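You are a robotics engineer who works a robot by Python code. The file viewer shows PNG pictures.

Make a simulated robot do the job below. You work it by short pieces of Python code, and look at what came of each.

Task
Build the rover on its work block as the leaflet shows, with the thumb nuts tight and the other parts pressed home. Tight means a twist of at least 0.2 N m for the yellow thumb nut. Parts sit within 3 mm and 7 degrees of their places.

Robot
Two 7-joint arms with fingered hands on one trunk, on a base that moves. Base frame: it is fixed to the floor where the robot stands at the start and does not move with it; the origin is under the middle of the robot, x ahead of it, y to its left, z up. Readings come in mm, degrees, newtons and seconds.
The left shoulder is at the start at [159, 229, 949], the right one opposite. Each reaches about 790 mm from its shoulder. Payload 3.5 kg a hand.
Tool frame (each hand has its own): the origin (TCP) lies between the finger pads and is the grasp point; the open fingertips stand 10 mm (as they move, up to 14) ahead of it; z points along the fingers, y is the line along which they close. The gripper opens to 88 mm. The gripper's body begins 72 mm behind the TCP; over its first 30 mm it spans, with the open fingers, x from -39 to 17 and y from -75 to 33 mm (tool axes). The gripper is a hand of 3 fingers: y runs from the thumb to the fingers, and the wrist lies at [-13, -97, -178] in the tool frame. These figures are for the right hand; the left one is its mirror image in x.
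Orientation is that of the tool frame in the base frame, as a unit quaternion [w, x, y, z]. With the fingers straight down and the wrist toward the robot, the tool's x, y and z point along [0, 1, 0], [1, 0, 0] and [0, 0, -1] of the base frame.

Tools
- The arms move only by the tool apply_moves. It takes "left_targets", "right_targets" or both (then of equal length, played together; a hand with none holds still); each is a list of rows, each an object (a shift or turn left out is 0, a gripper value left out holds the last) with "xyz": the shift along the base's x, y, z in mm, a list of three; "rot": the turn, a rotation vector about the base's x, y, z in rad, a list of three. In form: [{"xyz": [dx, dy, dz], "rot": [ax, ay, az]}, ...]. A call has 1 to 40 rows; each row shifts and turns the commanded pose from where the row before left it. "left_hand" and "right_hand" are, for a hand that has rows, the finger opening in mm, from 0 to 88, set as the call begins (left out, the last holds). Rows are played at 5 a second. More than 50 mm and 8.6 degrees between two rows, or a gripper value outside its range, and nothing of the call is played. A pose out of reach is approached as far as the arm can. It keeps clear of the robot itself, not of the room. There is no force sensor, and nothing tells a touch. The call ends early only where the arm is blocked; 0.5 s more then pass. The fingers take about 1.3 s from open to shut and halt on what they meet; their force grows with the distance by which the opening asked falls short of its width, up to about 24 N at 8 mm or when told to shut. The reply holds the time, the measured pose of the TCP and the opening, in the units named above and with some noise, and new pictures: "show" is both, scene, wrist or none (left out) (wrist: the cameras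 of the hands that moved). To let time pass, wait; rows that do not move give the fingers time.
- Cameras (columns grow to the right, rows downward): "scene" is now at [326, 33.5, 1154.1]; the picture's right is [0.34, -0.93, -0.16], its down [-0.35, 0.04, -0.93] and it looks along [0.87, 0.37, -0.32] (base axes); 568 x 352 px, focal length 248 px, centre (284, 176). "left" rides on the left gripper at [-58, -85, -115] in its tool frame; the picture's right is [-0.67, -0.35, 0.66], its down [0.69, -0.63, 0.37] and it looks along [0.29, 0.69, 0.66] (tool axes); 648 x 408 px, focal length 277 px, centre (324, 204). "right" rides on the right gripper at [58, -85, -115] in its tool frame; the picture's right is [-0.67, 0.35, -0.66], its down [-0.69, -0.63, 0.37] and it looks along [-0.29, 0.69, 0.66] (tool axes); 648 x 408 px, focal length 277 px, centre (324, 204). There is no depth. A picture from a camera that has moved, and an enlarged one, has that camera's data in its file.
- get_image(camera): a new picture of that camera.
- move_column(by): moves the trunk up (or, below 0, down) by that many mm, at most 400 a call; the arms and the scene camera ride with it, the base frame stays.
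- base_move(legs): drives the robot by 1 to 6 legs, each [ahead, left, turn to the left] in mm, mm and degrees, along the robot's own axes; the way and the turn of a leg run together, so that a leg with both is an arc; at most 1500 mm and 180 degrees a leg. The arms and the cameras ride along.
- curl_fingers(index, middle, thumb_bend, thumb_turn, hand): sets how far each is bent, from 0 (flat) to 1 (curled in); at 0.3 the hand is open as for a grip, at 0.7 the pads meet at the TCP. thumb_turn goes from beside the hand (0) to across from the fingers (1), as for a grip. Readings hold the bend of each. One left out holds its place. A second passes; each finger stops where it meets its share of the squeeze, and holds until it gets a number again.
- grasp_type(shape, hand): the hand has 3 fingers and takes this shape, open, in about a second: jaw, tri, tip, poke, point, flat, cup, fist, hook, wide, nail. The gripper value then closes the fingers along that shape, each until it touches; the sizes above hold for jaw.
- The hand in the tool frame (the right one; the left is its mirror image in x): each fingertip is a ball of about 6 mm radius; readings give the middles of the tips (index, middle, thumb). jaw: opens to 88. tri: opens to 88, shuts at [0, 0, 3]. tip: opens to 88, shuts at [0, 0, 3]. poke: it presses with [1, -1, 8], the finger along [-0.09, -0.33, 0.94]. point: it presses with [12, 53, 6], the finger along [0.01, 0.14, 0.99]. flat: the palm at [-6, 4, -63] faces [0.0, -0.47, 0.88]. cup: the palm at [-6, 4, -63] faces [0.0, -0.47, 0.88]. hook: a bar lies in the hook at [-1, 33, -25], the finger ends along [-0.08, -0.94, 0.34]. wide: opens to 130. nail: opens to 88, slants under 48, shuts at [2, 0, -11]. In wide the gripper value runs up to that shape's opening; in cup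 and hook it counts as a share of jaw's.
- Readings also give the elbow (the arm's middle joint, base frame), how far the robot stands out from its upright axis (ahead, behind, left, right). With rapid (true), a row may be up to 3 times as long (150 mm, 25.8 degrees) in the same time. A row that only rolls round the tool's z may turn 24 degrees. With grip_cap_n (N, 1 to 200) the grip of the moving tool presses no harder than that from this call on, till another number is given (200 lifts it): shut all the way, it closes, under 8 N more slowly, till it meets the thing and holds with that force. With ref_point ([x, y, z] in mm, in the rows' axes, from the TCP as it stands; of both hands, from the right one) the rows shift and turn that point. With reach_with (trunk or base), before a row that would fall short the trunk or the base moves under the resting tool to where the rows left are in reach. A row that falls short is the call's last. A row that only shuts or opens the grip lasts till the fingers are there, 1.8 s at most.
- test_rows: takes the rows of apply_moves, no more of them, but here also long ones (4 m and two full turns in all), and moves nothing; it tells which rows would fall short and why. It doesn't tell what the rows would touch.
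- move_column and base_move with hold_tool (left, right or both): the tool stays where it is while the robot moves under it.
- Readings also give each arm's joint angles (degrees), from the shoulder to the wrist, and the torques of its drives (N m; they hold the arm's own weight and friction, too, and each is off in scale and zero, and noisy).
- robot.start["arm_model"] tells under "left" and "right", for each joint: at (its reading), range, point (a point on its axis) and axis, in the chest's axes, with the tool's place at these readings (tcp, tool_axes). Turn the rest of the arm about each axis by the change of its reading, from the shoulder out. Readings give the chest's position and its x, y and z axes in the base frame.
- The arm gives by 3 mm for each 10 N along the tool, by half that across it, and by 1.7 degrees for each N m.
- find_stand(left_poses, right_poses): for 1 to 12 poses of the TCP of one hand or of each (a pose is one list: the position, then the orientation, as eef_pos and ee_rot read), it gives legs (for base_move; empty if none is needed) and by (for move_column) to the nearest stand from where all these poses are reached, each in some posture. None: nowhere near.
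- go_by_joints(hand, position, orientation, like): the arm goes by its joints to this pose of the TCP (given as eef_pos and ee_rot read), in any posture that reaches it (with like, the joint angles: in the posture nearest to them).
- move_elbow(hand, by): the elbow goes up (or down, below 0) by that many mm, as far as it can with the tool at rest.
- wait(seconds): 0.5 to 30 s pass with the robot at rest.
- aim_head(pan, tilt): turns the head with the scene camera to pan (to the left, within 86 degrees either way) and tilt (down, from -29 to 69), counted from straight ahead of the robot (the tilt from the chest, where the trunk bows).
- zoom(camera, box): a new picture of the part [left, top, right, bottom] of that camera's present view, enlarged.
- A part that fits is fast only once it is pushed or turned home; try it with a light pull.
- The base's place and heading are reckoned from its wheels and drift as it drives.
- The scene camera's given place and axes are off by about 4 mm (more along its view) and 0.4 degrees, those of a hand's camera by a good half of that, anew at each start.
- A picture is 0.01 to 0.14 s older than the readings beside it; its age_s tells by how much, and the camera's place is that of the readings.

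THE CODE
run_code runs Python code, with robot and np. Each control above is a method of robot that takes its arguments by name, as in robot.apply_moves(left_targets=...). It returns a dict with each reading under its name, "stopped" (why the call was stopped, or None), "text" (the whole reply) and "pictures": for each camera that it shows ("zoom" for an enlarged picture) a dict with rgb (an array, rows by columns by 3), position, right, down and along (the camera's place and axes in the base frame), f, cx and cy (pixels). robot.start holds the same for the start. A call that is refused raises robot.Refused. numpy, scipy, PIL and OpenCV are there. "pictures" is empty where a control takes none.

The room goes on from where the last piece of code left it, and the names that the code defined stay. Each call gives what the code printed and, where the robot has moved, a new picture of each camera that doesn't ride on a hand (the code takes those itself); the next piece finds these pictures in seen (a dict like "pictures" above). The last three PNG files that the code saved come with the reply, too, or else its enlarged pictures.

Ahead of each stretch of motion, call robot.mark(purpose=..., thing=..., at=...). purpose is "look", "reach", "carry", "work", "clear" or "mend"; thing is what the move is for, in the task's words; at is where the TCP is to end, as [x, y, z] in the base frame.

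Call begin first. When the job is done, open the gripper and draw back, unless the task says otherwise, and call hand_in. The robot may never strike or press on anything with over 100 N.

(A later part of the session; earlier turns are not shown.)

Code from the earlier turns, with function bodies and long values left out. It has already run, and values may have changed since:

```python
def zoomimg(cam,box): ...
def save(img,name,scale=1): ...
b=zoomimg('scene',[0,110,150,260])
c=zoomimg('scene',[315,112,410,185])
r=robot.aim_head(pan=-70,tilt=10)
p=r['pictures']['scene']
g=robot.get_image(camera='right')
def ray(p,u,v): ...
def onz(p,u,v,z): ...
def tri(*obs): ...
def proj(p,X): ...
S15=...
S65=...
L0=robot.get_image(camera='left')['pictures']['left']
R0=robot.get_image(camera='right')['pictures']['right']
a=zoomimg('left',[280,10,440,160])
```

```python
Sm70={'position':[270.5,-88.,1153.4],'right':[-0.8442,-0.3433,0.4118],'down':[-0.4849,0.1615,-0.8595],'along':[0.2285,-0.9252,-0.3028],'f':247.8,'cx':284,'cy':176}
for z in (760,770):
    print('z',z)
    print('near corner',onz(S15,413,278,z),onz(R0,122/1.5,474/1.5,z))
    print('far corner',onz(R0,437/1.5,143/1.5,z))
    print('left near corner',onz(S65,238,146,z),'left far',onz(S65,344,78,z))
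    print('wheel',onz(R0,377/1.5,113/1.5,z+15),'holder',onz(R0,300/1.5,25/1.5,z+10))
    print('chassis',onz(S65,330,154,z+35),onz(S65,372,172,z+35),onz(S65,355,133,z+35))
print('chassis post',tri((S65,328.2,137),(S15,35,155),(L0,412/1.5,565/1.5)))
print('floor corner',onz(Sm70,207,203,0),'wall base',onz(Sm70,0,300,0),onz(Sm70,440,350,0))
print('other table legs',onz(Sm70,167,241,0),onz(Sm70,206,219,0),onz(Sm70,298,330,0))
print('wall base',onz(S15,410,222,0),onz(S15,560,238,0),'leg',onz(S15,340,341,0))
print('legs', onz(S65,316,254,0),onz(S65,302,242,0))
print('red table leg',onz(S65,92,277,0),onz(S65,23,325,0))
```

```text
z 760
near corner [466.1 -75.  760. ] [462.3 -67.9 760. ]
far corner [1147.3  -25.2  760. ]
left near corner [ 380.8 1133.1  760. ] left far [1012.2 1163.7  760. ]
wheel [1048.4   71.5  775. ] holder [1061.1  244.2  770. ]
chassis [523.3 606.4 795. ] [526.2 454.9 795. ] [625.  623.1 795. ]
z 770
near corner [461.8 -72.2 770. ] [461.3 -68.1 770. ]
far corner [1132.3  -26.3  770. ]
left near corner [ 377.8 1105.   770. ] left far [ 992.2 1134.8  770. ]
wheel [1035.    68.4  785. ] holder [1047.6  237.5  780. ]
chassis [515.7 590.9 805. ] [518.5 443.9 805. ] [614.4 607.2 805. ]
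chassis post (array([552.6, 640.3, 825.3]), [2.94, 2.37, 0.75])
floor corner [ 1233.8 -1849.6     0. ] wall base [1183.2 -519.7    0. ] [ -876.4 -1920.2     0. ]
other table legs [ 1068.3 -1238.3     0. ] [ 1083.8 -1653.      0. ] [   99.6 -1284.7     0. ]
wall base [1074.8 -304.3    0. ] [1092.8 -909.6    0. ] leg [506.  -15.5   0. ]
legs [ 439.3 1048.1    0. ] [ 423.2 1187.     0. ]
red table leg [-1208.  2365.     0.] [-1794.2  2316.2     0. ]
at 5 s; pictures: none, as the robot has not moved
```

```python
import time
from scipy.spatial.transform import Rotation as Rot
def q_of(R):
    x,y,z,w=Rot.from_matrix(R).as_quat(); return [float(w),float(x),float(y),float(z)]
def R_of(q): return Rot.from_quat([q[1],q[2],q[3],q[0]]).as_matrix()
def Rz(a): return Rot.from_euler('z',a,degrees=True).as_matrix()
def Rx(a): return Rot.from_euler('x',a,degrees=True).as_matrix()
def Ry(a): return Rot.from_euler('y',a,degrees=True).as_matrix()
DOWN=np.array([[0,1,0],[1,0,0],[0,0,-1.]]).T
def down(yaw): return Rz(yaw)@DOWN
for name,poses in [('chassis',[[575,545,815]+q_of(down(0))]),('wheel',[[1035,68,785]+q_of(down(90))]),('holder',[[1047,237,785]+q_of(down(90))]),('both',[[1047,237,785]+q_of(down(0)),[575,545,815]+q_of(down(0))]),('both2',[[1047,237,785]+q_of(down(90)),[575,545,815]+q_of(down(90))])]:
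    for h in ('left','right'):
        try:
            r=robot.find_stand(**{h+'_poses':poses})
            print(name,h,r['text'])
        except Exception as e: print(name,h,'ERR',e)
```

```text
chassis left legs: []
by: 0.0
chassis right legs: [[75.0, 375.0, 0.0]]
by: 0.0
wheel left legs: [[450.0, -300.0, 0.0]]
by: 0.0
wheel right legs: [[375.0, -300.0, 0.0], [0.0, 0.0, 60.0]]
by: 0.0
holder left legs: [[450.0, -300.0, 0.0]]
by: 0.0
holder right legs: [[450.0, -300.0, 0.0], [0.0, 0.0, 90.0]]
by: 0.0
both left legs: [[225.0, 75.0, 0.0], [0.0, 0.0, -30.0]]
by: 0.0
both right legs: [[225.0, 225.0, 0.0], [0.0, 0.0, 30.0]]
by: 0.0
both2 left legs: [[525.0, -300.0, 0.0], [0.0, 0.0, 15.0]]
by: 0.0
both2 right legs: [[300.0, 150.0, 0.0], [0.0, 0.0, 60.0]]
by: 100.0
at 5 s; pictures: scene
```

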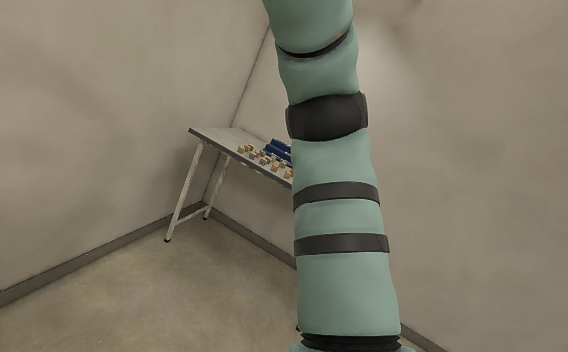

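```python
def arc(dx,dy,dth):
    t=np.radians(dth)
    if abs(t)<1e-6: return [float(dx),float(dy),0.0]
    V=np.array([[np.sin(t),-(1-np.cos(t))],[1-np.cos(t),np.sin(t)]])/t
    a=np.linalg.solve(V,[dx,dy]); return [float(a[0]),float(a[1]),float(dth)]
robot.mark(purpose='look',thing='rover parts behind the leaflet',at=[720,60,1330])
r=robot.move_column(by=200); print(r['text'])
r=robot.aim_head(pan=-25,tilt=25)
r=robot.base_move(legs=[arc(570,-430,85)]); print(r['text'])
p=r['pictures']['scene'];print({k:v for k,v in p.items() if k!='rgb'})
save(p['rgb'],'a.png',2)
```

```text
t: 8.5
left_eef_pos: [444.7, 256.1, 1321.1]
left_ee_rot: [0.0, 0.707, 0.707, -0.001]
left_gripper_width: 88.0
left_shape: jaw
left_bend: [0.3, 0.3, 0.3, 0.97]
left_fingertips: [[-5.6, 48.8, 0.6], [8.9, 50.1, 3.1], [-0.2, -50.1, 1.2]]
left_joint angles: [129.6, 84.2, -72.1, 100.6, 139.9, -117.7, 86.7]
left_joint torques: [8.18, -1.92, 3.06, -2.61, -0.24, 0.0, -0.02]
left_elbow: [194.3, 455.9, 1345.4]
right_eef_pos: [503.5, -135.1, 1330.5]
right_ee_rot: [0.0, 0.707, 0.708, 0.0]
right_gripper_width: 87.5
right_shape: jaw
right_bend: [0.3, 0.3, 0.3, 0.97]
right_fingertips: [[5.8, 49.2, 1.4], [-9.4, 50.4, 3.2], [0.3, -49.6, 0.1]]
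right_joint angles: [136.4, 61.6, -82.4, 84.9, 134.5, -109.8, 88.8]
right_joint torques: [11.51, 1.35, 4.39, -1.9, -0.17, -0.08, 0.23]
right_elbow: [250.7, -361.9, 1388.7]
trunk travel left (down, up): [-240.0, 215.0]
robot x, y, heading: [1.6, -2.2, 0.0]
stands out: [568.0, 230.0, 524.0, 429.0]
chest position: [11.8, 1.0, 1161.7]
chest axes: [[0.9918, -0.0001, -0.1281], [0.0, 1.0, -0.0005], [0.1281, 0.0004, 0.9918]]
head pan, tilt: [-69.9, 9.9]
t: 14.0
left_eef_pos: [342.3, 42.7, 1323.2]
left_ee_rot: [0.0, 0.049, 0.999, 0.001]
left_gripper_width: 88.0
left_shape: jaw
left_bend: [0.3, 0.3, 0.3, 0.97]
left_fingertips: [[-5.6, 48.8, 0.6], [8.9, 50.1, 3.1], [-0.2, -50.1, 1.2]]
left_joint angles: [129.9, 84.2, -72.1, 100.6, 140.1, -117.9, 86.8]
left_joint torques: [7.85, -1.5, 3.02, -2.61, -0.21, -0.03, -0.04]
left_elbow: [114.5, -187.9, 1347.4]
right_eef_pos: [736.9, 63.3, 1331.6]
right_ee_rot: [0.001, 0.049, 0.999, 0.001]
right_gripper_width: 87.5
right_shape: jaw
right_bend: [0.3, 0.3, 0.3, 0.97]
right_fingertips: [[5.8, 49.2, 1.4], [-9.4, 50.4, 3.2], [0.3, -49.6, 0.1]]
right_joint angles: [136.7, 61.7, -82.4, 85.0, 134.6, -109.9, 88.9]
right_joint torques: [11.11, 0.91, 4.2, -1.85, -0.24, 0.04, 0.19]
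right_elbow: [934.4, -208.3, 1385.4]
trunk travel left (down, up): [-238.0, 216.0]
robot x, y, heading: [543.9, -426.1, 84.3]
stands out: [566.0, 253.0, 521.0, 432.0]
chest position: [553.6, -411.5, 1162.1]
chest axes: [[0.0964, 0.9871, -0.1276], [-0.9952, 0.0975, 0.002], [0.0144, 0.1268, 0.9918]]
head pan, tilt: [-25.0, 24.9]
cut short: leg 1
{'position': array([ 606.3, -281.2, 1390.8]), 'right': array([ 0.9, -0.5,  0.1]), 'down': array([-0.2, -0.5, -0.9]), 'along': array([ 0.5,  0.7, -0.5]), 'f': 247.8, 'cx': 284.0, 'cy': 176.0, 'age_s': 0.027}
at 14 s; pictures: scene, a.png
```

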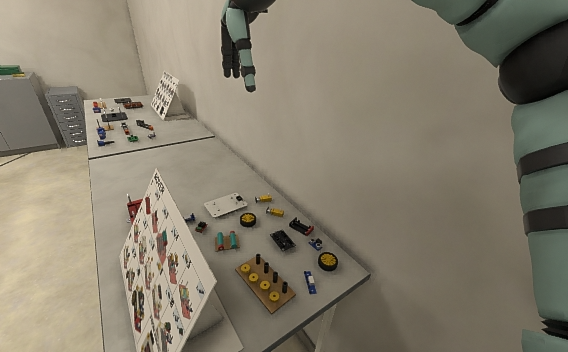

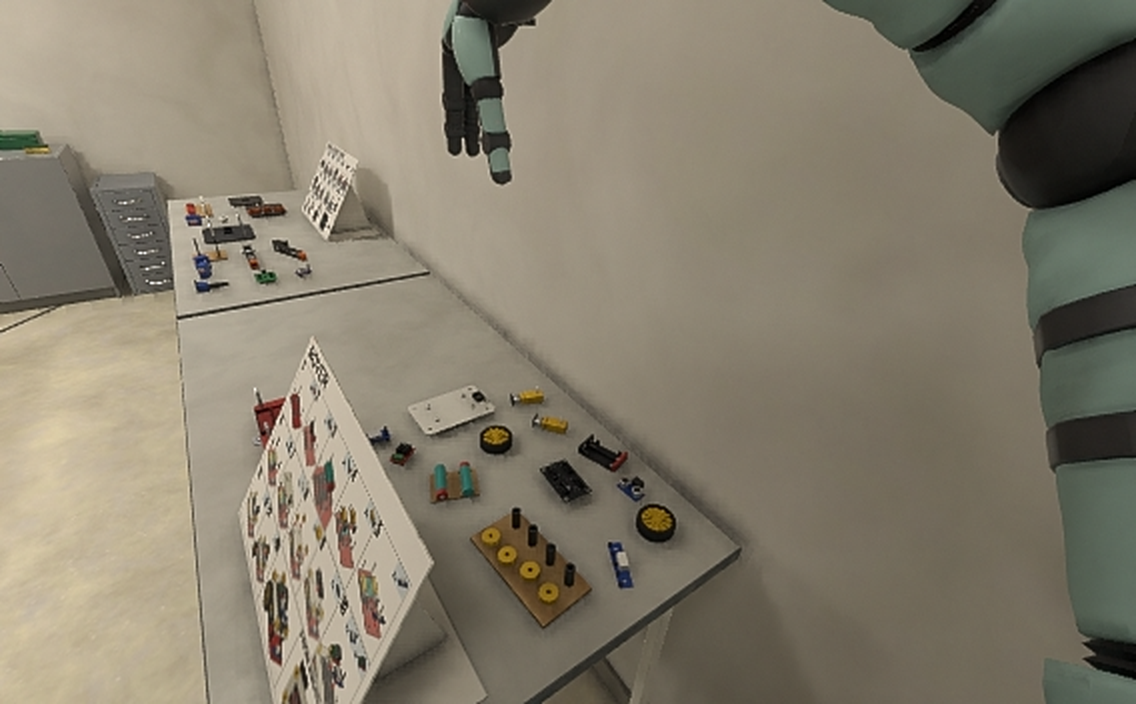

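```python
print(r['stopped'])
np.set_printoptions(precision=2,suppress=True)
E0=r['pictures']['scene']
za=zoomimg('scene',[180,185,300,260]);save(za['rgb'],'a.png',2)
zb=zoomimg('scene',[225,215,365,320]);save(zb['rgb'],'b.png',2)
RH=robot.get_image(camera='right')['pictures']['right'];LH=robot.get_image(camera='left')['pictures']['left']
save(np.vstack([RH['rgb'],LH['rgb']]),'c.png',1.5)
```

```text
None
at 14 s; pictures: a.png, b.png, c.png
```

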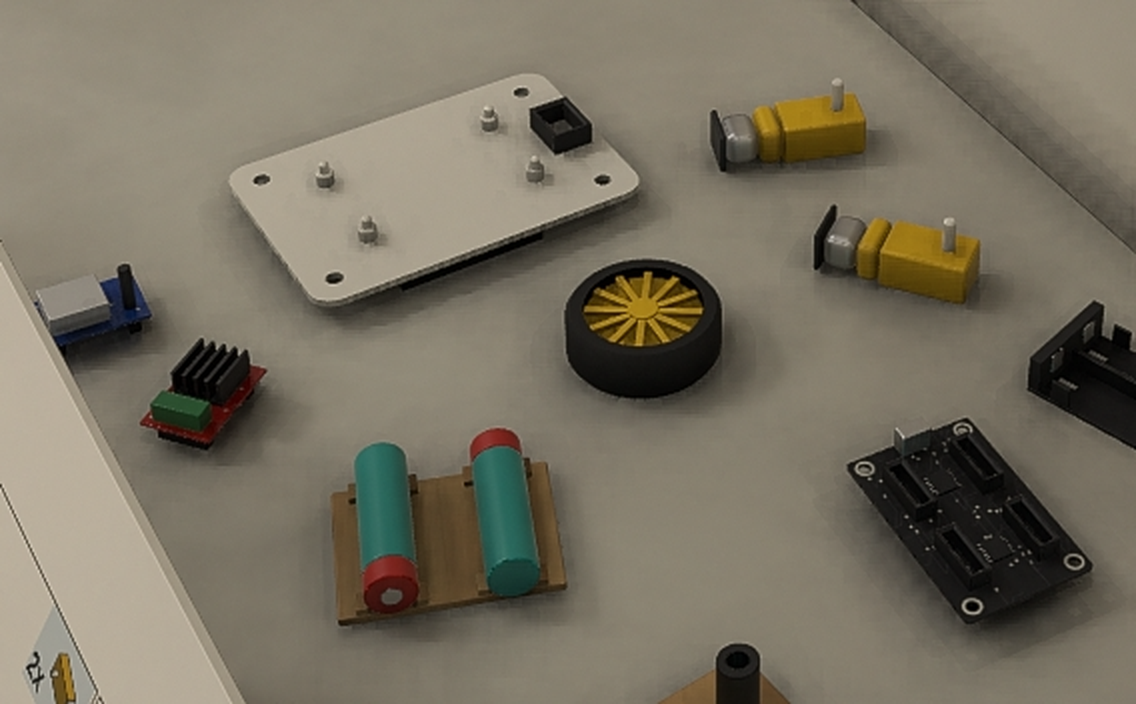

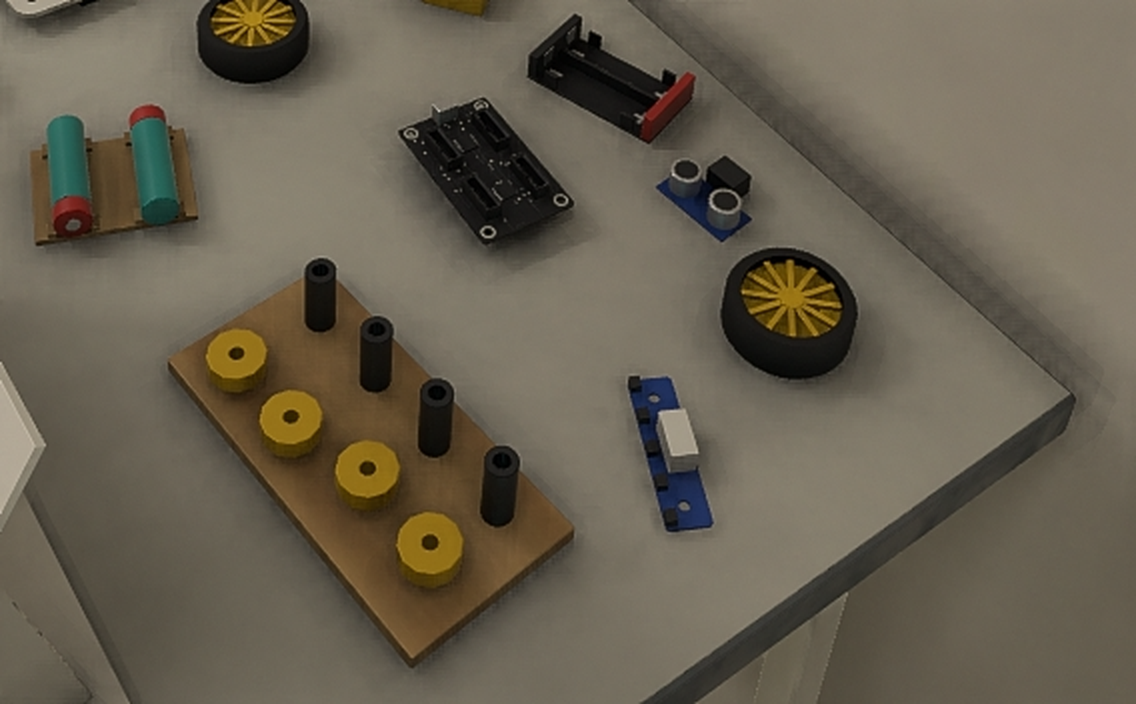

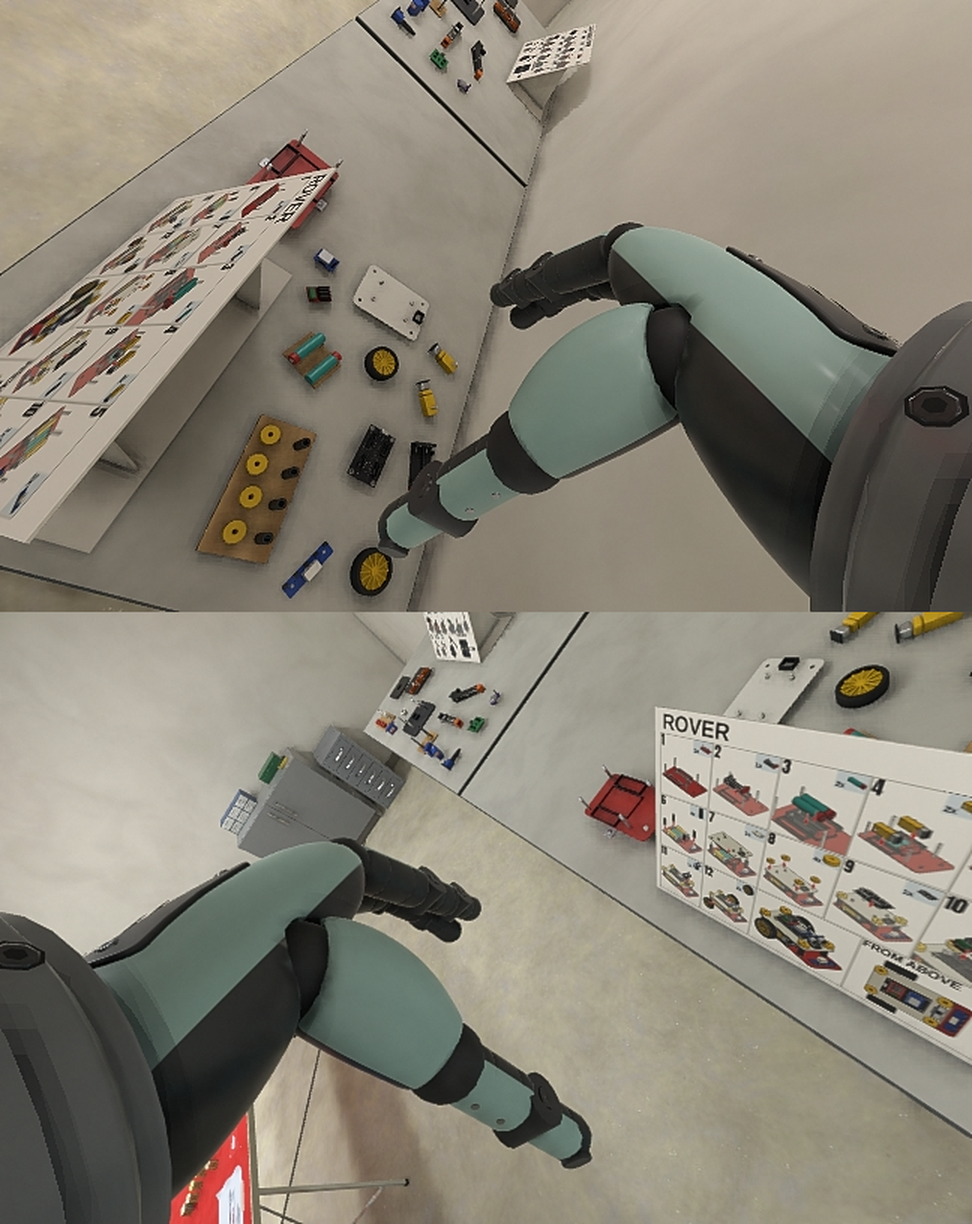

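```python
def Z(p,u,v,s=2): return (p,u/s,v/s)
pts={'wheelA':[Z(za,643,306),Z(RH,381,362,1.5),Z(LH,862,683-612,1.5)],
'wheelB':[Z(zb,791,298),Z(RH,374,572,1.5)],
'nut1':[Z(zb,430,543),Z(RH,234,532,1.5)],
'nut4':[Z(zb,236,354),Z(RH,270,434,1.5)],
'tray corner':[Z(zb,412,662),Z(RH,197,550,1.5)],
'far left corner':[Z(E0,428,271),Z(RH,526,184,1.5)],
'near left corner':[Z(E0,177,317),Z(RH,357,19,1.5),Z(LH,460,793-612,1.5)],
'leaflet tl':[Z(E0,312,337),Z(RH,337,167,1.5),Z(LH,655,708-612,1.5)],
'deck socket':[Z(za,561,117),Z(RH,419,317,1.5)],
'stand corner':[Z(E0,486,697),Z(RH,90,553,1.5)],
}
for k,v in pts.items(): print(k,*tri(*v))
print('far right corner',onz(E0,370.5,274,760),onz(E0,370.5,274,770))
robot.mark(purpose='look',thing='table legs',at=[737,63,1331])
r=robot.aim_head(pan=0,tilt=66); E1=r['pictures']['scene']
```

```text
wheelA [865.01 356.17 794.26] [3.86, 3.68, 3.92]
wheelB [1013.75   76.26  781.42] [2.07, 2.07]
nut1 [807.66  47.64 785.98] [0.29, 0.29]
nut4 [776.66 168.03 780.19] [0.53, 0.53]
tray corner [784.76  17.87 769.78] [0.64, 0.64]
far left corner [1035.75 1353.09  696.9 ] [3.21, 3.21]
near left corner [ 349.65 1143.97  772.01] [4.94, 4.82, 2.69]
leaflet tl [ 616.89  404.44 1034.04] [4.36, 4.87, 2.35]
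deck socket [893.65 511.47 766.46] [0.65, 0.65]
stand corner [692.23 -20.33 770.8 ] [0.86, 0.86]
far right corner [1105.09  -14.66  760.  ] [1097.18  -18.89  770.  ]
at 15 s; pictures: scene
```

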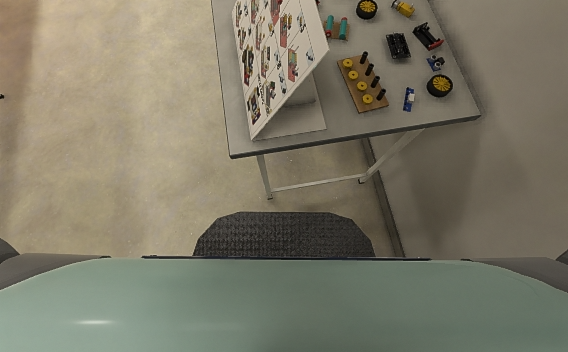

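```python
print(E1['position'],E1['along'])
print('legs',onz(E1,270,198,0),onz(E1,362,182,0))
print('wall base',onz(E1,372,180,0),onz(E1,392,250,0))
for z in (150,250,350):
    print(z,[onz(E1,u,v,z) for u,v in [(240,212),(328,212),(215,222),(352,222),(195,250),(374,250)]])
print('corners',onz(E1,231,156,765),onz(E1,480,114,765))
print('tri corner',tri((E1,480,114),(E0,370.5,274)))
a=zoomimg('scene',[180,130,420,270]);save(a['rgb'],'a.png',1.5)
```

```text
[ 560.  -309.1 1337.1] [ 0.03  0.29 -0.96]
legs [510.56 -28.16   0.  ] [1030.04   12.78    0.  ]
wall base [1088.02   18.82    0.  ] [1116.35 -361.76    0.  ]
150 [array([ 367.51, -113.78,  150.  ]), array([ 787.26, -154.59,  150.  ]), array([ 247.47, -149.73,  150.  ]), array([ 893.44, -212.53,  150.  ]), array([ 153.92, -268.32,  150.  ]), array([ 971.69, -347.86,  150.  ])]
250 [array([ 383.73, -130.24,  250.  ]), array([ 768.12, -167.6 ,  250.  ]), array([ 273.79, -163.15,  250.  ]), array([ 865.36, -220.67,  250.  ]), array([ 188.12, -271.76,  250.  ]), array([ 937.01, -344.59,  250.  ])]
350 [array([ 399.94, -146.69,  350.  ]), array([ 748.97, -180.62,  350.  ]), array([ 300.12, -176.58,  350.  ]), array([ 837.27, -228.8 ,  350.  ]), array([ 222.33, -275.19,  350.  ]), array([ 902.33, -341.33,  350.  ])]
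corners [451.49 -74.42 765.  ] [1101.57  -19.9   765.  ]
tri corner (array([1106.66,  -15.5 ,  758.89]), [1.48, 1.48])
at 15 s; pictures: a.png
```

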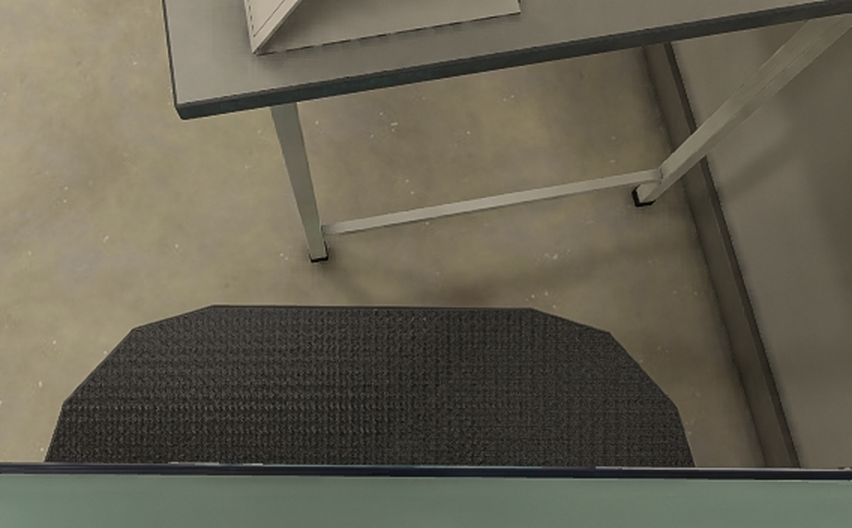

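```python
np.set_printoptions(precision=4,suppress=True)
for cam in ('right','scene'):
    P=[];A=[]
    for i in range(6):
        g=robot.get_image(camera=cam);p=g['pictures'][cam];P.append(p['position']);A.append(np.r_[p['along'],p['right']])
    print(cam,np.array(P),np.array(A),sep='\n')
print(g.keys(),g['text'])
print(za['f'],za['cx'],za['cy'],za['position'],za['along'])
t=robot.test_rows(right_targets=[{'xyz':[0,0,-10]}]);print(t.keys(),t['text'])
import os;print(os.getcwd(),os.listdir('.'))
import cv2,scipy;print(cv2.__version__,scipy.__version__)
```

```text
right
[[ 665.7  -14.7 1444. ]
 [ 665.7  -14.7 1444. ]
 [ 665.7  -14.7 1444. ]
 [ 665.7  -14.7 1444. ]
 [ 665.7  -14.7 1444. ]
 [ 665.7  -14.7 1444. ]]
[[ 0.3525  0.664  -0.6594  0.7002  0.2803  0.6566]
 [ 0.3525  0.664  -0.6594  0.7002  0.2803  0.6566]
 [ 0.3525  0.664  -0.6594  0.7002  0.2803  0.6566]
 [ 0.3525  0.664  -0.6594  0.7002  0.2803  0.6566]
 [ 0.3525  0.664  -0.6594  0.7002  0.2803  0.6566]
 [ 0.3525  0.664  -0.6594  0.7002  0.2803  0.6566]]
scene
[[ 560.  -309.1 1337.1]
 [ 560.  -309.1 1337.1]
 [ 560.  -309.1 1337.1]
 [ 560.  -309.1 1337.1]
 [ 560.  -309.1 1337.1]
 [ 560.  -309.1 1337.1]]
[[ 0.0281  0.2858 -0.9579  0.9953 -0.0968  0.0003]
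 [ 0.0281  0.2858 -0.9579  0.9953 -0.0968  0.0003]
 [ 0.0281  0.2858 -0.9579  0.9953 -0.0968  0.0003]
 [ 0.0281  0.2858 -0.9579  0.9953 -0.0968  0.0003]
 [ 0.0281  0.2858 -0.9579  0.9953 -0.0968  0.0003]
 [ 0.0281  0.2858 -0.9579  0.9953 -0.0968  0.0003]]
dict_keys(['stopped', 'text', 'taken', 'pictures']) taken
1162.9 490.5 -42.2 [ 606.3 -281.2 1390.8] [ 0.4551  0.7201 -0.5238]
dict_keys(['stopped', 'text', 'every row is in reach', 'right fingertips at the last pose, as now bent (base frame)', 'pictures']) every row is in reach
right fingertips at the last pose, as now bent (base frame): [[734.0, 111.0, 1321.0], [748.0, 111.0, 1320.0], [729.0, 12.0, 1322.0]]
/workdir/runs/start0 ['now.json', '.link', '.new', 'a.png', '.mark', 'c.png', '.shown', 'printed.txt', 'pics', 'b.png']
4.12.0 1.16.1
at 15 s; pictures: scene
```

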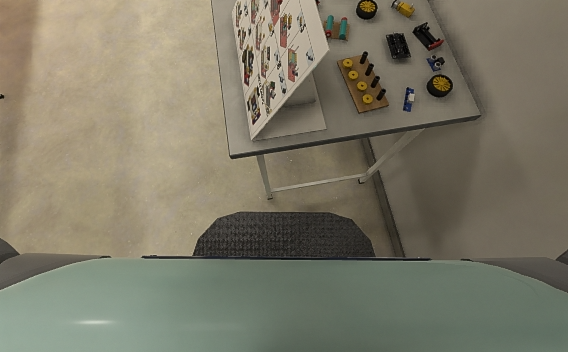

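```python
lib=r'''
import numpy as np, cv2, pickle, os
from PIL import Image, ImageDraw
from scipy.spatial.transform import Rotation as Rot
from scipy.optimize import least_squares
np.set_printoptions(precision=2,suppress=True,linewidth=160)
def A_(x): return np.asarray(x,float)
def unit(x): x=A_(x); return x/np.linalg.norm(x)
def q_of(R):
    x,y,z,w=Rot.from_matrix(R).as_quat(); return [float(w),float(x),float(y),float(z)]
def R_of(q): return Rot.from_quat([q[1],q[2],q[3],q[0]]).as_matrix()
def Rz(a): return Rot.from_euler('z',a,degrees=True).as_matrix()
def Rx(a): return Rot.from_euler('x',a,degrees=True).as_matrix()
def Ry(a): return Rot.from_euler('y',a,degrees=True).as_matrix()
def Rv(v): return Rot.from_rotvec(v).as_matrix()
def rv(R): return Rot.from_matrix(R).as_rotvec()
def T_(R,p):
    T=np.eye(4);T[:3,:3]=R;T[:3,3]=p;return T
def inv(T): return T_(T[:3,:3].T,-T[:3,:3].T@T[:3,3])
def ap(T,X): return A_(X)@T[:3,:3].T+T[:3,3]
def dT(d): return T_(Rv(np.radians(d[3:6])),d[:3])
DOWN=np.array([[0,1,0],[1,0,0],[0,0,-1.]]).T
def down(yaw): return Rz(yaw)@DOWN
def ortho(R):
    U,_,V=np.linalg.svd(R);return U@V
CAL={'scene':np.zeros(6),'left':np.zeros(6),'right':np.zeros(6)}
def camT0(p): return T_(ortho(np.array([p['right'],p['down'],p['along']],float).T),A_(p['position']))
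def camT(p):
    T=camT0(p)@dT(CAL[p.get('cam','scene')])
    return p.get('W',np.eye(4))@T
def ray(p,u,v):
    T=camT(p);return T[:3,3],T[:3,:3]@unit([(u-p['cx'])/p['f'],(v-p['cy'])/p['f'],1])
def onz(p,u,v,z):
    o,d=ray(p,u,v); return o+d*(z-o[2])/d[2]
def tri(*obs):
    A=np.zeros((3,3));b=np.zeros(3);rs=[]
    for p,u,v in obs:
        o,d=ray(p,u,v);M=np.eye(3)-np.outer(d,d);A+=M;b+=M@o;rs.append((o,M))
    x=np.linalg.solve(A,b)
    return x,[round(float(np.linalg.norm(M@(x-o))),2) for o,M in rs]
def projT(p,T,X):
    Y=ap(inv(T),X);return np.stack([p['cx']+p['f']*Y[...,0]/Y[...,2],p['cy']+p['f']*Y[...,1]/Y[...,2]],-1)
def proj(p,X): return projT(p,camT(p),X)
def save(img,name,scale=1):
    if isinstance(img,dict): img=img['rgb']
    im=Image.fromarray(np.asarray(img).astype('uint8'))
    if scale!=1: im=im.resize((int(im.width*scale),int(im.height*scale)),Image.LANCZOS)
    im.save(name)
def quiet(): save(np.zeros((8,8,3)),'q.png')
def up(p,s,gamma=1.0):
    q=dict(p);im=cv2.resize(p['rgb'],None,fx=s,fy=s,interpolation=cv2.INTER_CUBIC)
    if gamma!=1: im=(255*(im/255.)**gamma).astype('uint8')
    q['rgb']=im;q['f']=p['f']*s;q['cx']=p['cx']*s;q['cy']=p['cy']*s;return q
def crop(p,box):
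    l,t,r,b=[int(x) for x in box];l=max(l,0);t=max(t,0);q=dict(p);q['rgb']=p['rgb'][t:b,l:r];q['cx']=p['cx']-l;q['cy']=p['cy']-t;return q
SIZE={'scene':(568,352),'left':(648,408),'right':(648,408)}
def pic(cam):
    p=dict(robot.get_image(camera=cam)['pictures'][cam]);p['cam']=cam;return p
def zoomimg(cam,box):
    p=dict(robot.zoom(camera=cam,box=[float(b) for b in box])['pictures']['zoom']);p['cam']=cam;return p
def zoomat(cam,X,half,p=None):
    """zoom on world point X; half = half width in mm"""
    p=p or pic(cam);W,H=SIZE[cam];c=proj(p,X);d=ap(inv(camT(p)),X)[2]
    w=min(max(half*p['f']/d,W/16),W/2);h=w*H/W
    cx=min(max(c[0],w),W-w);cy=min(max(c[1],h),H-h)
    return zoomimg(cam,[cx-w,cy-h,cx+w,cy+h])
'''
open('lib.py','w').write(lib);exec(lib)
for q,c in ((RH,'right'),(LH,'left'),(R0,'right'),(L0,'left')): q['cam']=c
h1=up(zoomat('scene',[1020,235,770],130),2,0.7);save(h1,'a.png')
h2=up(zoomat('right',[1010,235,770],150),2,0.7);save(h2,'b.png')
print(h1['f'],h2['f'])
```

```text
3109.4 3161.0
at 15 s; pictures: a.png, b.png
```

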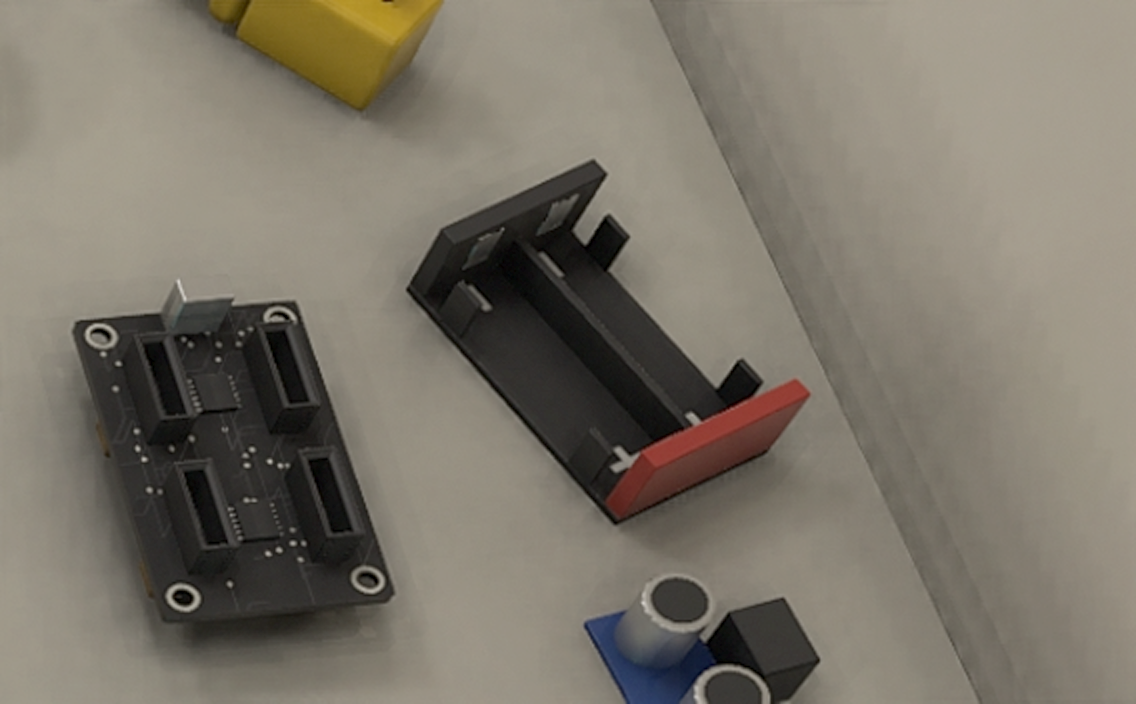

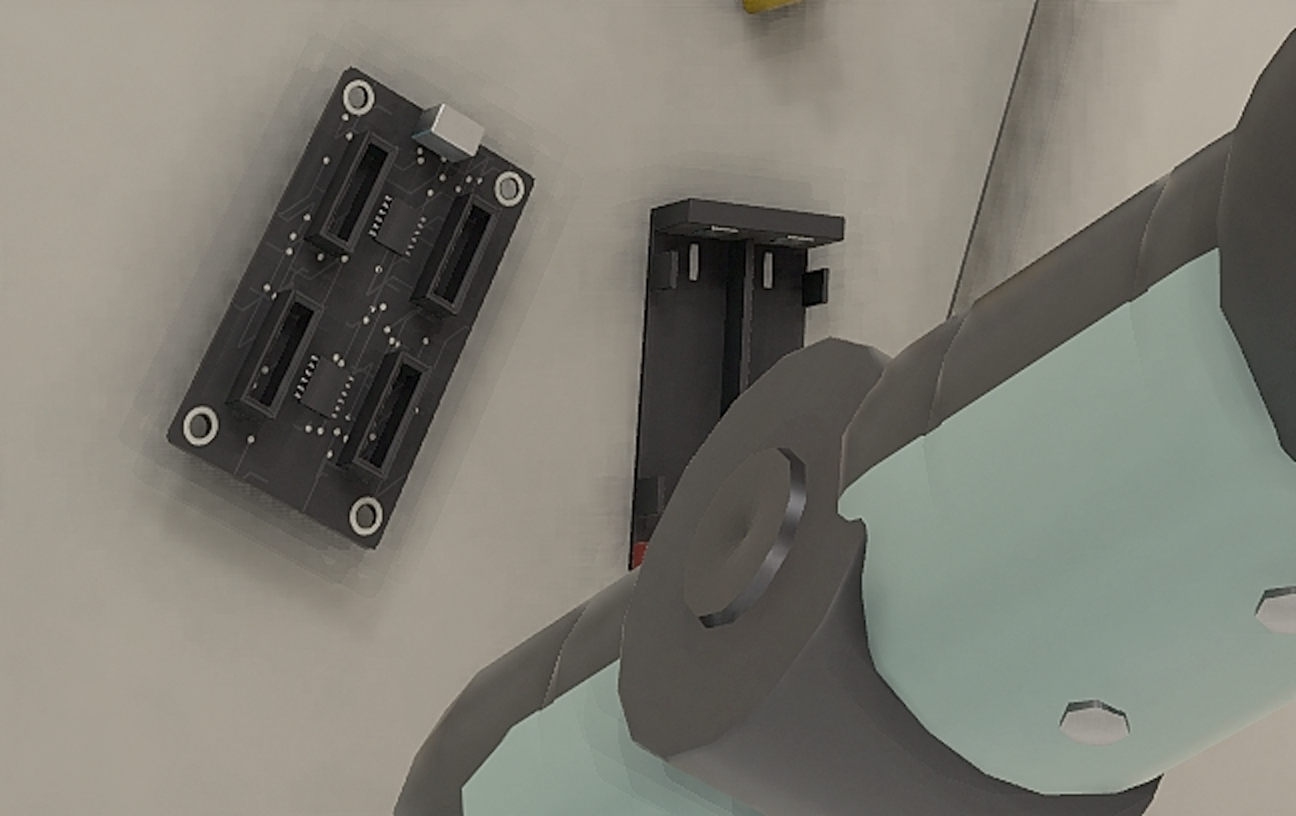

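```python
for n,a,b in [('blk top outer L',(443,229),(690,199)),('blk top outer R',(595,160),(844,217)),('blk bottom L',(407,289),(651,209)),
 ('mb h1',(100,336),(358,97)),('mb h2',(280,317),(509,189)),('mb h3',(183,597),(200,426)),('mb h4',(368,579),(365,516))]:
    print(n,*tri((h1,*a),(h2,*b)))
for z in (758,762): print(z,[onz(h1,u,v,z) for u,v in [(407,291),(617,523),(768,454)]],[onz(h1,u,v,z+21) for u,v in [(443,229),(595,160),(655,466),(810,394)]])
print('table edge',onz(h1,652,0,760),onz(h1,978,700,760))
quiet()
```

```text
blk top outer L [1007.73  286.65  757.04] [2.69, 2.69]
blk top outer R [1050.98  306.02  754.81] [2.69, 2.69]
blk bottom L [1007.09  286.19  740.65] [2.78, 2.78]
mb h1 [919.26 262.87 757.53] [3.0, 3.0]
mb h2 [962.9  264.27 757.39] [2.67, 2.67]
mb h3 [919.92 184.25 761.36] [2.54, 2.54]
mb h4 [963.62 185.94 760.24] [2.36, 2.36]
758 [array([996.8 , 267.81, 758.  ]), array([1028.27,  197.26,  758.  ]), array([1068.17,  213.09,  758.  ])] [array([993.53, 263.65, 779.  ]), array([1033.41,  280.11,  779.  ]), array([1023.81,  193.35,  779.  ]), array([1063.75,  209.55,  779.  ])]
762 [array([993.78, 263.82, 762.  ]), array([1025.03,  193.76,  762.  ]), array([1064.66,  209.48,  762.  ])] [array([990.42, 259.55, 783.  ]), array([1030.01,  275.89,  783.  ]), array([1020.49,  189.75,  783.  ]), array([1060.14,  205.83,  783.  ])]
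table edge [1076.37  347.65  760.  ] [1094.24  139.98  760.  ]
at 15 s; pictures: q.png
```

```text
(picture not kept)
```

```python
lib2=r'''
ST={}
def upd(r):
    for k,v in r.items():
        if k not in ('pictures','text'): ST[k]=v
    return r
MOUNT={}
def tcp(h):
    return T_(R_of(ST[h+'_ee_rot']),A_(ST[h+'_eef_pos']))
def brief(r,hs=('left','right')):
    for h in hs:
        print(h,'pos',A_(r[h+'_eef_pos']),'w',r[h+'_gripper_width'],'elbow',A_(r[h+'_elbow']),'q',A_(r[h+'_joint angles']).round(0),'tq',A_(r[h+'_joint torques']))
    extra=[l for l in r['text'].split('\n') if not (l.startswith('left_') or l.startswith('right_') or l.split(':')[0] in ('t','trunk travel left (down, up)','robot x, y, heading','stands out','chest position','chest axes','head pan, tilt'))]
    print('t',r['t'],'base',r['robot x, y, heading'],'chest',r['chest position'],'trunk',r['trunk travel left (down, up)'],'stopped',r['stopped'],extra)
def mkrows(T0,wps,v=45.,w=8.,ease=True):
    """wps: list of T or (T,v)"""
    rows=[];Tp=T0
    for i,wp in enumerate(wps):
        vv=v
        if isinstance(wp,tuple): wp,vv=wp
        dp=wp[:3,3]-Tp[:3,3];dr=rv(wp[:3,:3]@Tp[:3,:3].T)
        n=max(np.linalg.norm(dp)/vv,np.degrees(np.linalg.norm(dr))/w,1e-6)
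        N=max(1,int(np.ceil(n)));wt=[1.]*N
        if ease and n>2:
            if i==0: wt=[0.5]+wt
            if i==len(wps)-1: wt=wt+[0.45]
        wt=A_(wt)/sum(wt)
        for a in wt: rows.append({'xyz':[float(x) for x in dp*a],'rot':[float(x) for x in dr*a]})
        Tp=wp
    return rows
def play(h,rows,grip=None,**kw):
    r=None
    for i in range(0,len(rows),40):
        a={h+'_targets':rows[i:i+40]}
        if grip is not None: a[h+'_hand']=float(grip)
        r=upd(robot.apply_moves(**a,**kw))
        if r['stopped']: break
    return r
def go(h,wps,grip=None,v=45.,w=8.,show=True,**kw):
    if not isinstance(wps,list): wps=[wps]
    r=play(h,mkrows(tcp(h),wps,v,w),grip,**kw)
    Te=wps[-1][0] if isinstance(wps[-1],tuple) else wps[-1]
    if show:
        brief(r,(h,));T=tcp(h);print('  err',T[:3,3]-Te[:3,3],np.degrees(rv(T[:3,:3]@Te[:3,:3].T)))
    return r
def test(h,wps,T0=None):
    if not isinstance(wps,list): wps=[wps]
    rows=[];Tp=tcp(h) if T0 is None else T0
    for wp in wps:
        if isinstance(wp,tuple): wp=wp[0]
        rows.append({'xyz':[float(x) for x in wp[:3,3]-Tp[:3,3]],'rot':[float(x) for x in rv(wp[:3,:3]@Tp[:3,:3].T)]});Tp=wp
    t=robot.test_rows(**{h+'_targets':rows});print(t['text'][:700]);return t
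def sh(T,d): 
    T=T.copy();T[:3,3]+=A_(d);return T
def mark(p,t,T): robot.mark(purpose=p,thing=t,at=[float(x) for x in (T[:3,3] if np.ndim(T)==2 else T)])
def look(X):
    """aim the head at X"""
    C=A_(ST['chest axes']).T;d=C.T@(A_(X)-A_(ST['chest position']))-A_([60,0,215])
    pan=np.degrees(np.arctan2(d[1],d[0]));tilt=np.degrees(np.arctan2(-d[2],np.hypot(d[0],d[1])))
    r=upd(robot.aim_head(pan=float(np.clip(pan,-85,85)),tilt=float(np.clip(tilt,-28,68))));return r
AM=robot.start['arm_model']
def fk(h,q,chest=None):
    m=AM[h];T=np.eye(4);pts=[]
    for i in range(7):
        a=unit(m['axis'][i]);p=A_(m['point'][i]);pts.append(ap(T,p))
        R=Rv(a*np.radians(q[i]-m['at'][i]));T=T@T_(R,p-R@p)
    Tt=T@T_(ortho(A_(m['tool_axes']).T),A_(m['tcp']))
    C=chest if chest is not None else chestT()
    return C@Tt,ap(C,np.array(pts))
def chestT(): return T_(ortho(A_(ST['chest axes']).T),A_(ST['chest position']))
'''
open('lib2.py','w').write(lib2);exec(lib2)
upd(r)
for h in ('left','right'):
    T,P=fk(h,ST[h+'_joint angles']);print(T[:3,3]-tcp(h)[:3,3],np.degrees(rv(T[:3,:3]@tcp(h)[:3,:3].T)));print(P)
print(ap(inv(chestT()),E1['position']),ap(inv(chestT()),E0['position']))
Rg=down(114)@Ry(-25)
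print(Rg)
G=T_(Rg,[1028,234,777]);print('wrist',ap(G,[-13,-97,-178]))
t=test('right',[sh(G,[-30,0,120]),G])
```

```text
[-0.4  -5.71  1.67] [ 0.27 -0.02 -0.13]
[[ 381.48 -359.91 1157.12]
 [ 325.9  -335.38 1186.24]
 [ 256.74 -295.76 1228.76]
 [ 113.73 -189.28 1344.79]
 [ 165.86 -137.33 1406.37]
 [ 315.72  -58.81 1502.13]
 [ 319.12  -25.66 1458.36]]
[-1.12 -5.74  3.24] [ 0.45 -0.02  0.04]
[[ 725.8  -393.94 1157.2 ]
 [ 784.52 -381.99 1188.12]
 [ 835.95 -335.08 1245.64]
 [ 932.53 -210.94 1388.99]
 [ 882.16 -147.23 1439.92]
 [ 735.77  -40.87 1510.87]
 [ 739.09   -7.56 1467.21]]
[ 79.99  -0.15 186.89] [105.21 -43.51 244.24]
[[-0.83 -0.41  0.39]
 [-0.37  0.91  0.17]
 [-0.42  0.   -0.91]]
wrist [1009.49  119.58  943.82]
every row is in reach
right fingertips at the last pose, as now bent (base frame): [[1004.0, 275.0, 775.0], [1016.0, 282.0, 780.0], [1049.0, 187.0, 778.0]]
at 15 s; pictures: scene
```

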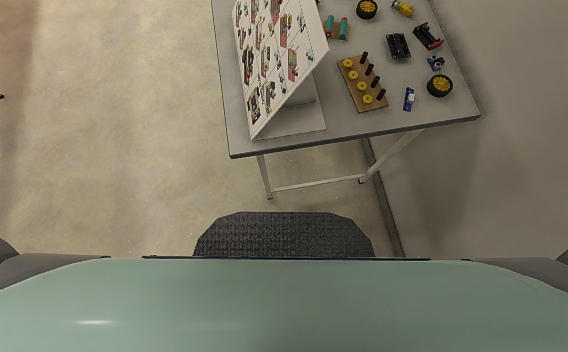

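```python
lib3=r'''
def mosaic(cam,k,pts=None,margin=10):
    p=pic(cam);W,H=SIZE[cam];tw,th=W/k,H/k
    if pts is None: l,t,r_,b=0,0,W,H
    else:
        Y=ap(inv(camT(p)),A_(pts));c=proj(p,A_(pts)[Y[:,2]>20]);l,t=np.clip(c.min(0)-margin,0,[W,H]);r_,b=np.clip(c.max(0)+margin,0,[W,H])
    q=up(p,k);out=q['rgb'].copy()
    for i in range(k):
        for j in range(k):
            if (i+1)*tw<=l or i*tw>=r_ or (j+1)*th<=t or j*th>=b: continue
            z=zoomimg(cam,[i*tw,j*th,(i+1)*tw,(j+1)*th])
            s=q['f']/z['f'];M=np.array([[s,0,q['cx']-s*z['cx']+0.5*s-0.5],[0,s,q['cy']-s*z['cy']+0.5*s-0.5]])
            w=cv2.warpAffine(z['rgb'],M,(W*k,H*k),flags=cv2.INTER_CUBIC,borderMode=cv2.BORDER_REPLICATE)
            out[j*H:(j+1)*H,i*W:(i+1)*W]=w[j*H:(j+1)*H,i*W:(i+1)*W]
    q['rgb']=out;q['st']={k_:ST.get(k_) for k_ in ('left_eef_pos','left_ee_rot','right_eef_pos','right_ee_rot','robot x, y, heading','left_fingertips','right_fingertips','t')}
    return q
def ortho_img(p,x0,x1,y0,y1,z,res=0.4):
    xs=np.arange(x0,x1,res)+res/2;ys=np.arange(y1,y0,-res)-res/2
    X,Y=np.meshgrid(xs,ys);P=np.stack([X,Y,np.full_like(X,z)],-1)
    uv=proj(p,P).astype('float32')-0.5
    return cv2.remap(p['rgb'],uv[...,0],uv[...,1],cv2.INTER_CUBIC)
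'''
open('lib3.py','w').write(lib3);exec(lib3)
AREA=[[x,y,770] for x in (680,1090) for y in (0,560)]
t0=time.time()
VB=[mosaic('right',4,AREA),mosaic('scene',4,AREA)]
print(time.time()-t0)
mark('reach','battery holder',G)
upd(robot.move_column(by=-80))
look([900,230,770])
VB+= [mosaic('right',4,AREA),mosaic('scene',4,AREA)]
T1=T_(down(100)@Ry(-12),[900,130,1000])
go('right',T1)
VB+= [mosaic('right',4,AREA)]
save(VB[-1],'a.png',0.4)
```

```text
12.563972234725952
right pos [ 899.4  130.  1002.1] w 87.8 elbow [1051.2 -211.2 1172.2] q [104.  86. -78. 107.  98. -76.  53.] tq [10.91  2.36  5.82 -0.83 -0.18  0.05  0.21]
t 21.2 base [549.5, -421.3, 84.3] chest [553.4, -379.0, 1077.5] trunk [-158.0, 296.0] stopped None ["right joints allow a turn about the tool's z of: [110.0, -90.0]"]
  err [-0.6  0.   2.1] [-0.03  0.13  0.03]
at 21 s; pictures: scene, a.png
```

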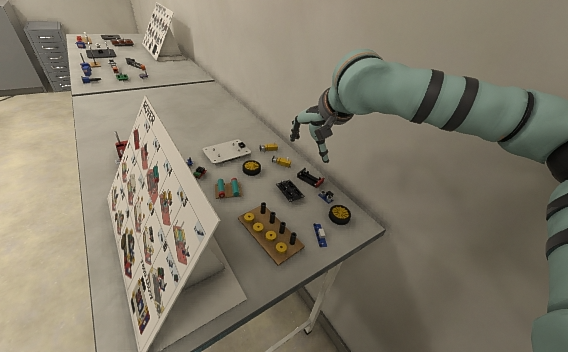

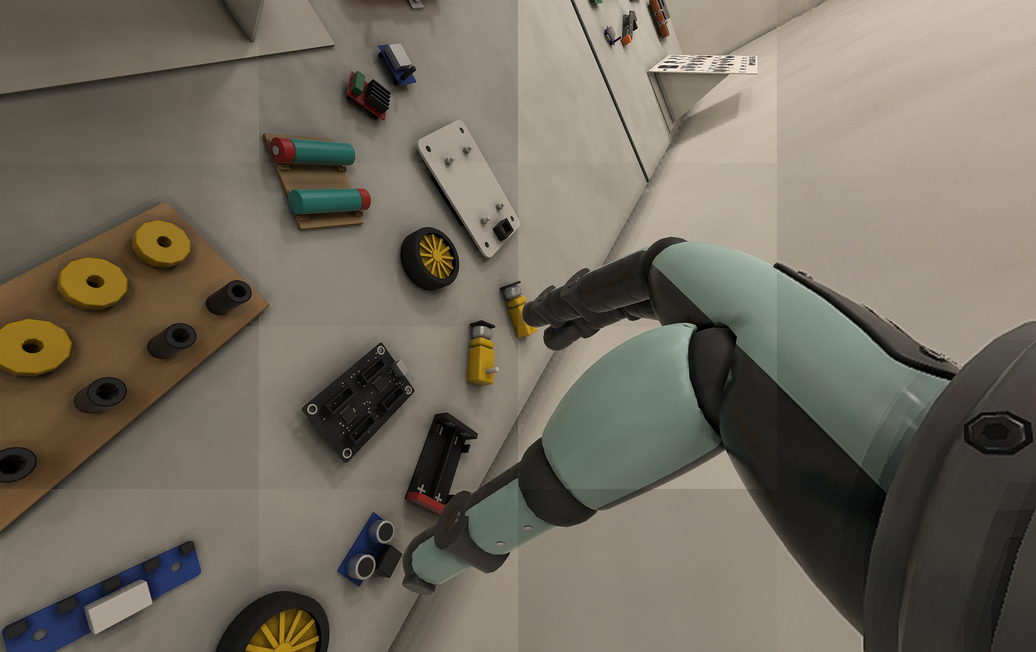

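```python
VB+=[mosaic('scene',4,AREA)]
lib4=r'''
sift=cv2.SIFT_create(contrastThreshold=0.02)
def feats(p,box,z,res=0.4):
    x0,x1,y0,y1=box
    im=ortho_img(p,x0,x1,y0,y1,z,res);g=cv2.cvtColor(im,cv2.COLOR_RGB2GRAY);g=(255*(g/255.)**0.6).astype('uint8')
    kp=sift.detect(g,None);seen_=set();k2=[]
    for k in kp:
        key=(round(k.pt[0],1),round(k.pt[1],1))
        if key in seen_ or k.size*res>9: continue
        seen_.add(key);k.angle=0;k2.append(k)
    kp,de=sift.compute(g,k2)
    if de is None: return np.zeros((0,2)),np.zeros((0,128)),np.zeros((0,3))
    P=np.array([[x0+(k.pt[0]+0.5-0.25)*res,y1-(k.pt[1]+0.5-0.25)*res,z] for k in kp])
    de=np.sqrt(de/de.sum(1,keepdims=True))
    return proj(p,P),de,P
def match(pa,fa,pb,fb,gate=60,epi=8,ratio=0.8,dmax=0.55):
    if len(fa[0])<2 or len(fb[0])<2: return []
    D=np.sqrt(np.maximum(2-2*fa[1]@fb[1].T,0));G_=np.linalg.norm(fa[2][:,None]-fb[2][None],axis=2);D=np.where(G_<gate,D,9)
    out=[]
    for i in range(len(D)):
        j=np.argmin(D[i]);s=np.partition(D[i],1)[1]
        if D[i,j]<dmax and D[i,j]<ratio*s and np.argmin(D[:,j])==i:
            x,e=tri((pa,*fa[0][i]),(pb,*fb[0][j]))
            if e[0]<epi: out.append((i,j))
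    return out
def tracks(V,F,**kw):
    par={}
    def f(a):
        while par.setdefault(a,a)!=a: a=par[a]
        return a
    for a in range(len(V)):
        for b in range(a+1,len(V)):
            if np.linalg.norm(A_(V[a]['position'])-A_(V[b]['position']))<3: continue
            for i,j in match(V[a],F[a],V[b],F[b],**kw): par[f((a,i))]=f((b,j))
    gr={}
    for a in list(par): gr.setdefault(f(a),[]).append(a)
    return [[(a,F[a][0][i]) for a,i in g] for g in gr.values() if len(set(a for a,i in g))==len(g)]
'''
open('lib4.py','w').write(lib4);exec(lib4)
BOXB=(690,1095,0,570)
FB=[feats(p,BOXB,772) for p in VB];print([len(f[0]) for f in FB])
TR=tracks(VB,FB);print(len(TR),np.bincount([len(t) for t in TR]))
cnt=np.zeros((len(VB),len(VB)),int)
for t in TR:
    for a,_ in t:
        for b,_ in t: cnt[a,b]+=1
print(cnt)
print([p['position'] for p in VB])
save(np.hstack([ortho_img(VB[i],*BOXB,772,0.8) for i in (4,3)]),'a.png')
```

```text
[3346, 3245, 2979, 3788, 1610, 3801]
2125 [   0    0 1266  502  207  112   38]
[[1128  326  850  357  233  382]
 [ 326 1124  304  671  136  685]
 [ 850  304 1107  346  233  343]
 [ 357  671  346  938  188  473]
 [ 233  136  233  188  403  177]
 [ 382  685  343  473  177  954]]
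[array([ 665.7,  -14.7, 1444. ]), array([ 560. , -309.1, 1337.1]), array([ 667. ,  -15.7, 1365.7]), array([ 606.4, -227. , 1285.2]), array([ 835.4,   33.9, 1102. ]), array([ 607.2, -226.8, 1285.2])]
at 21 s; pictures: a.png
```

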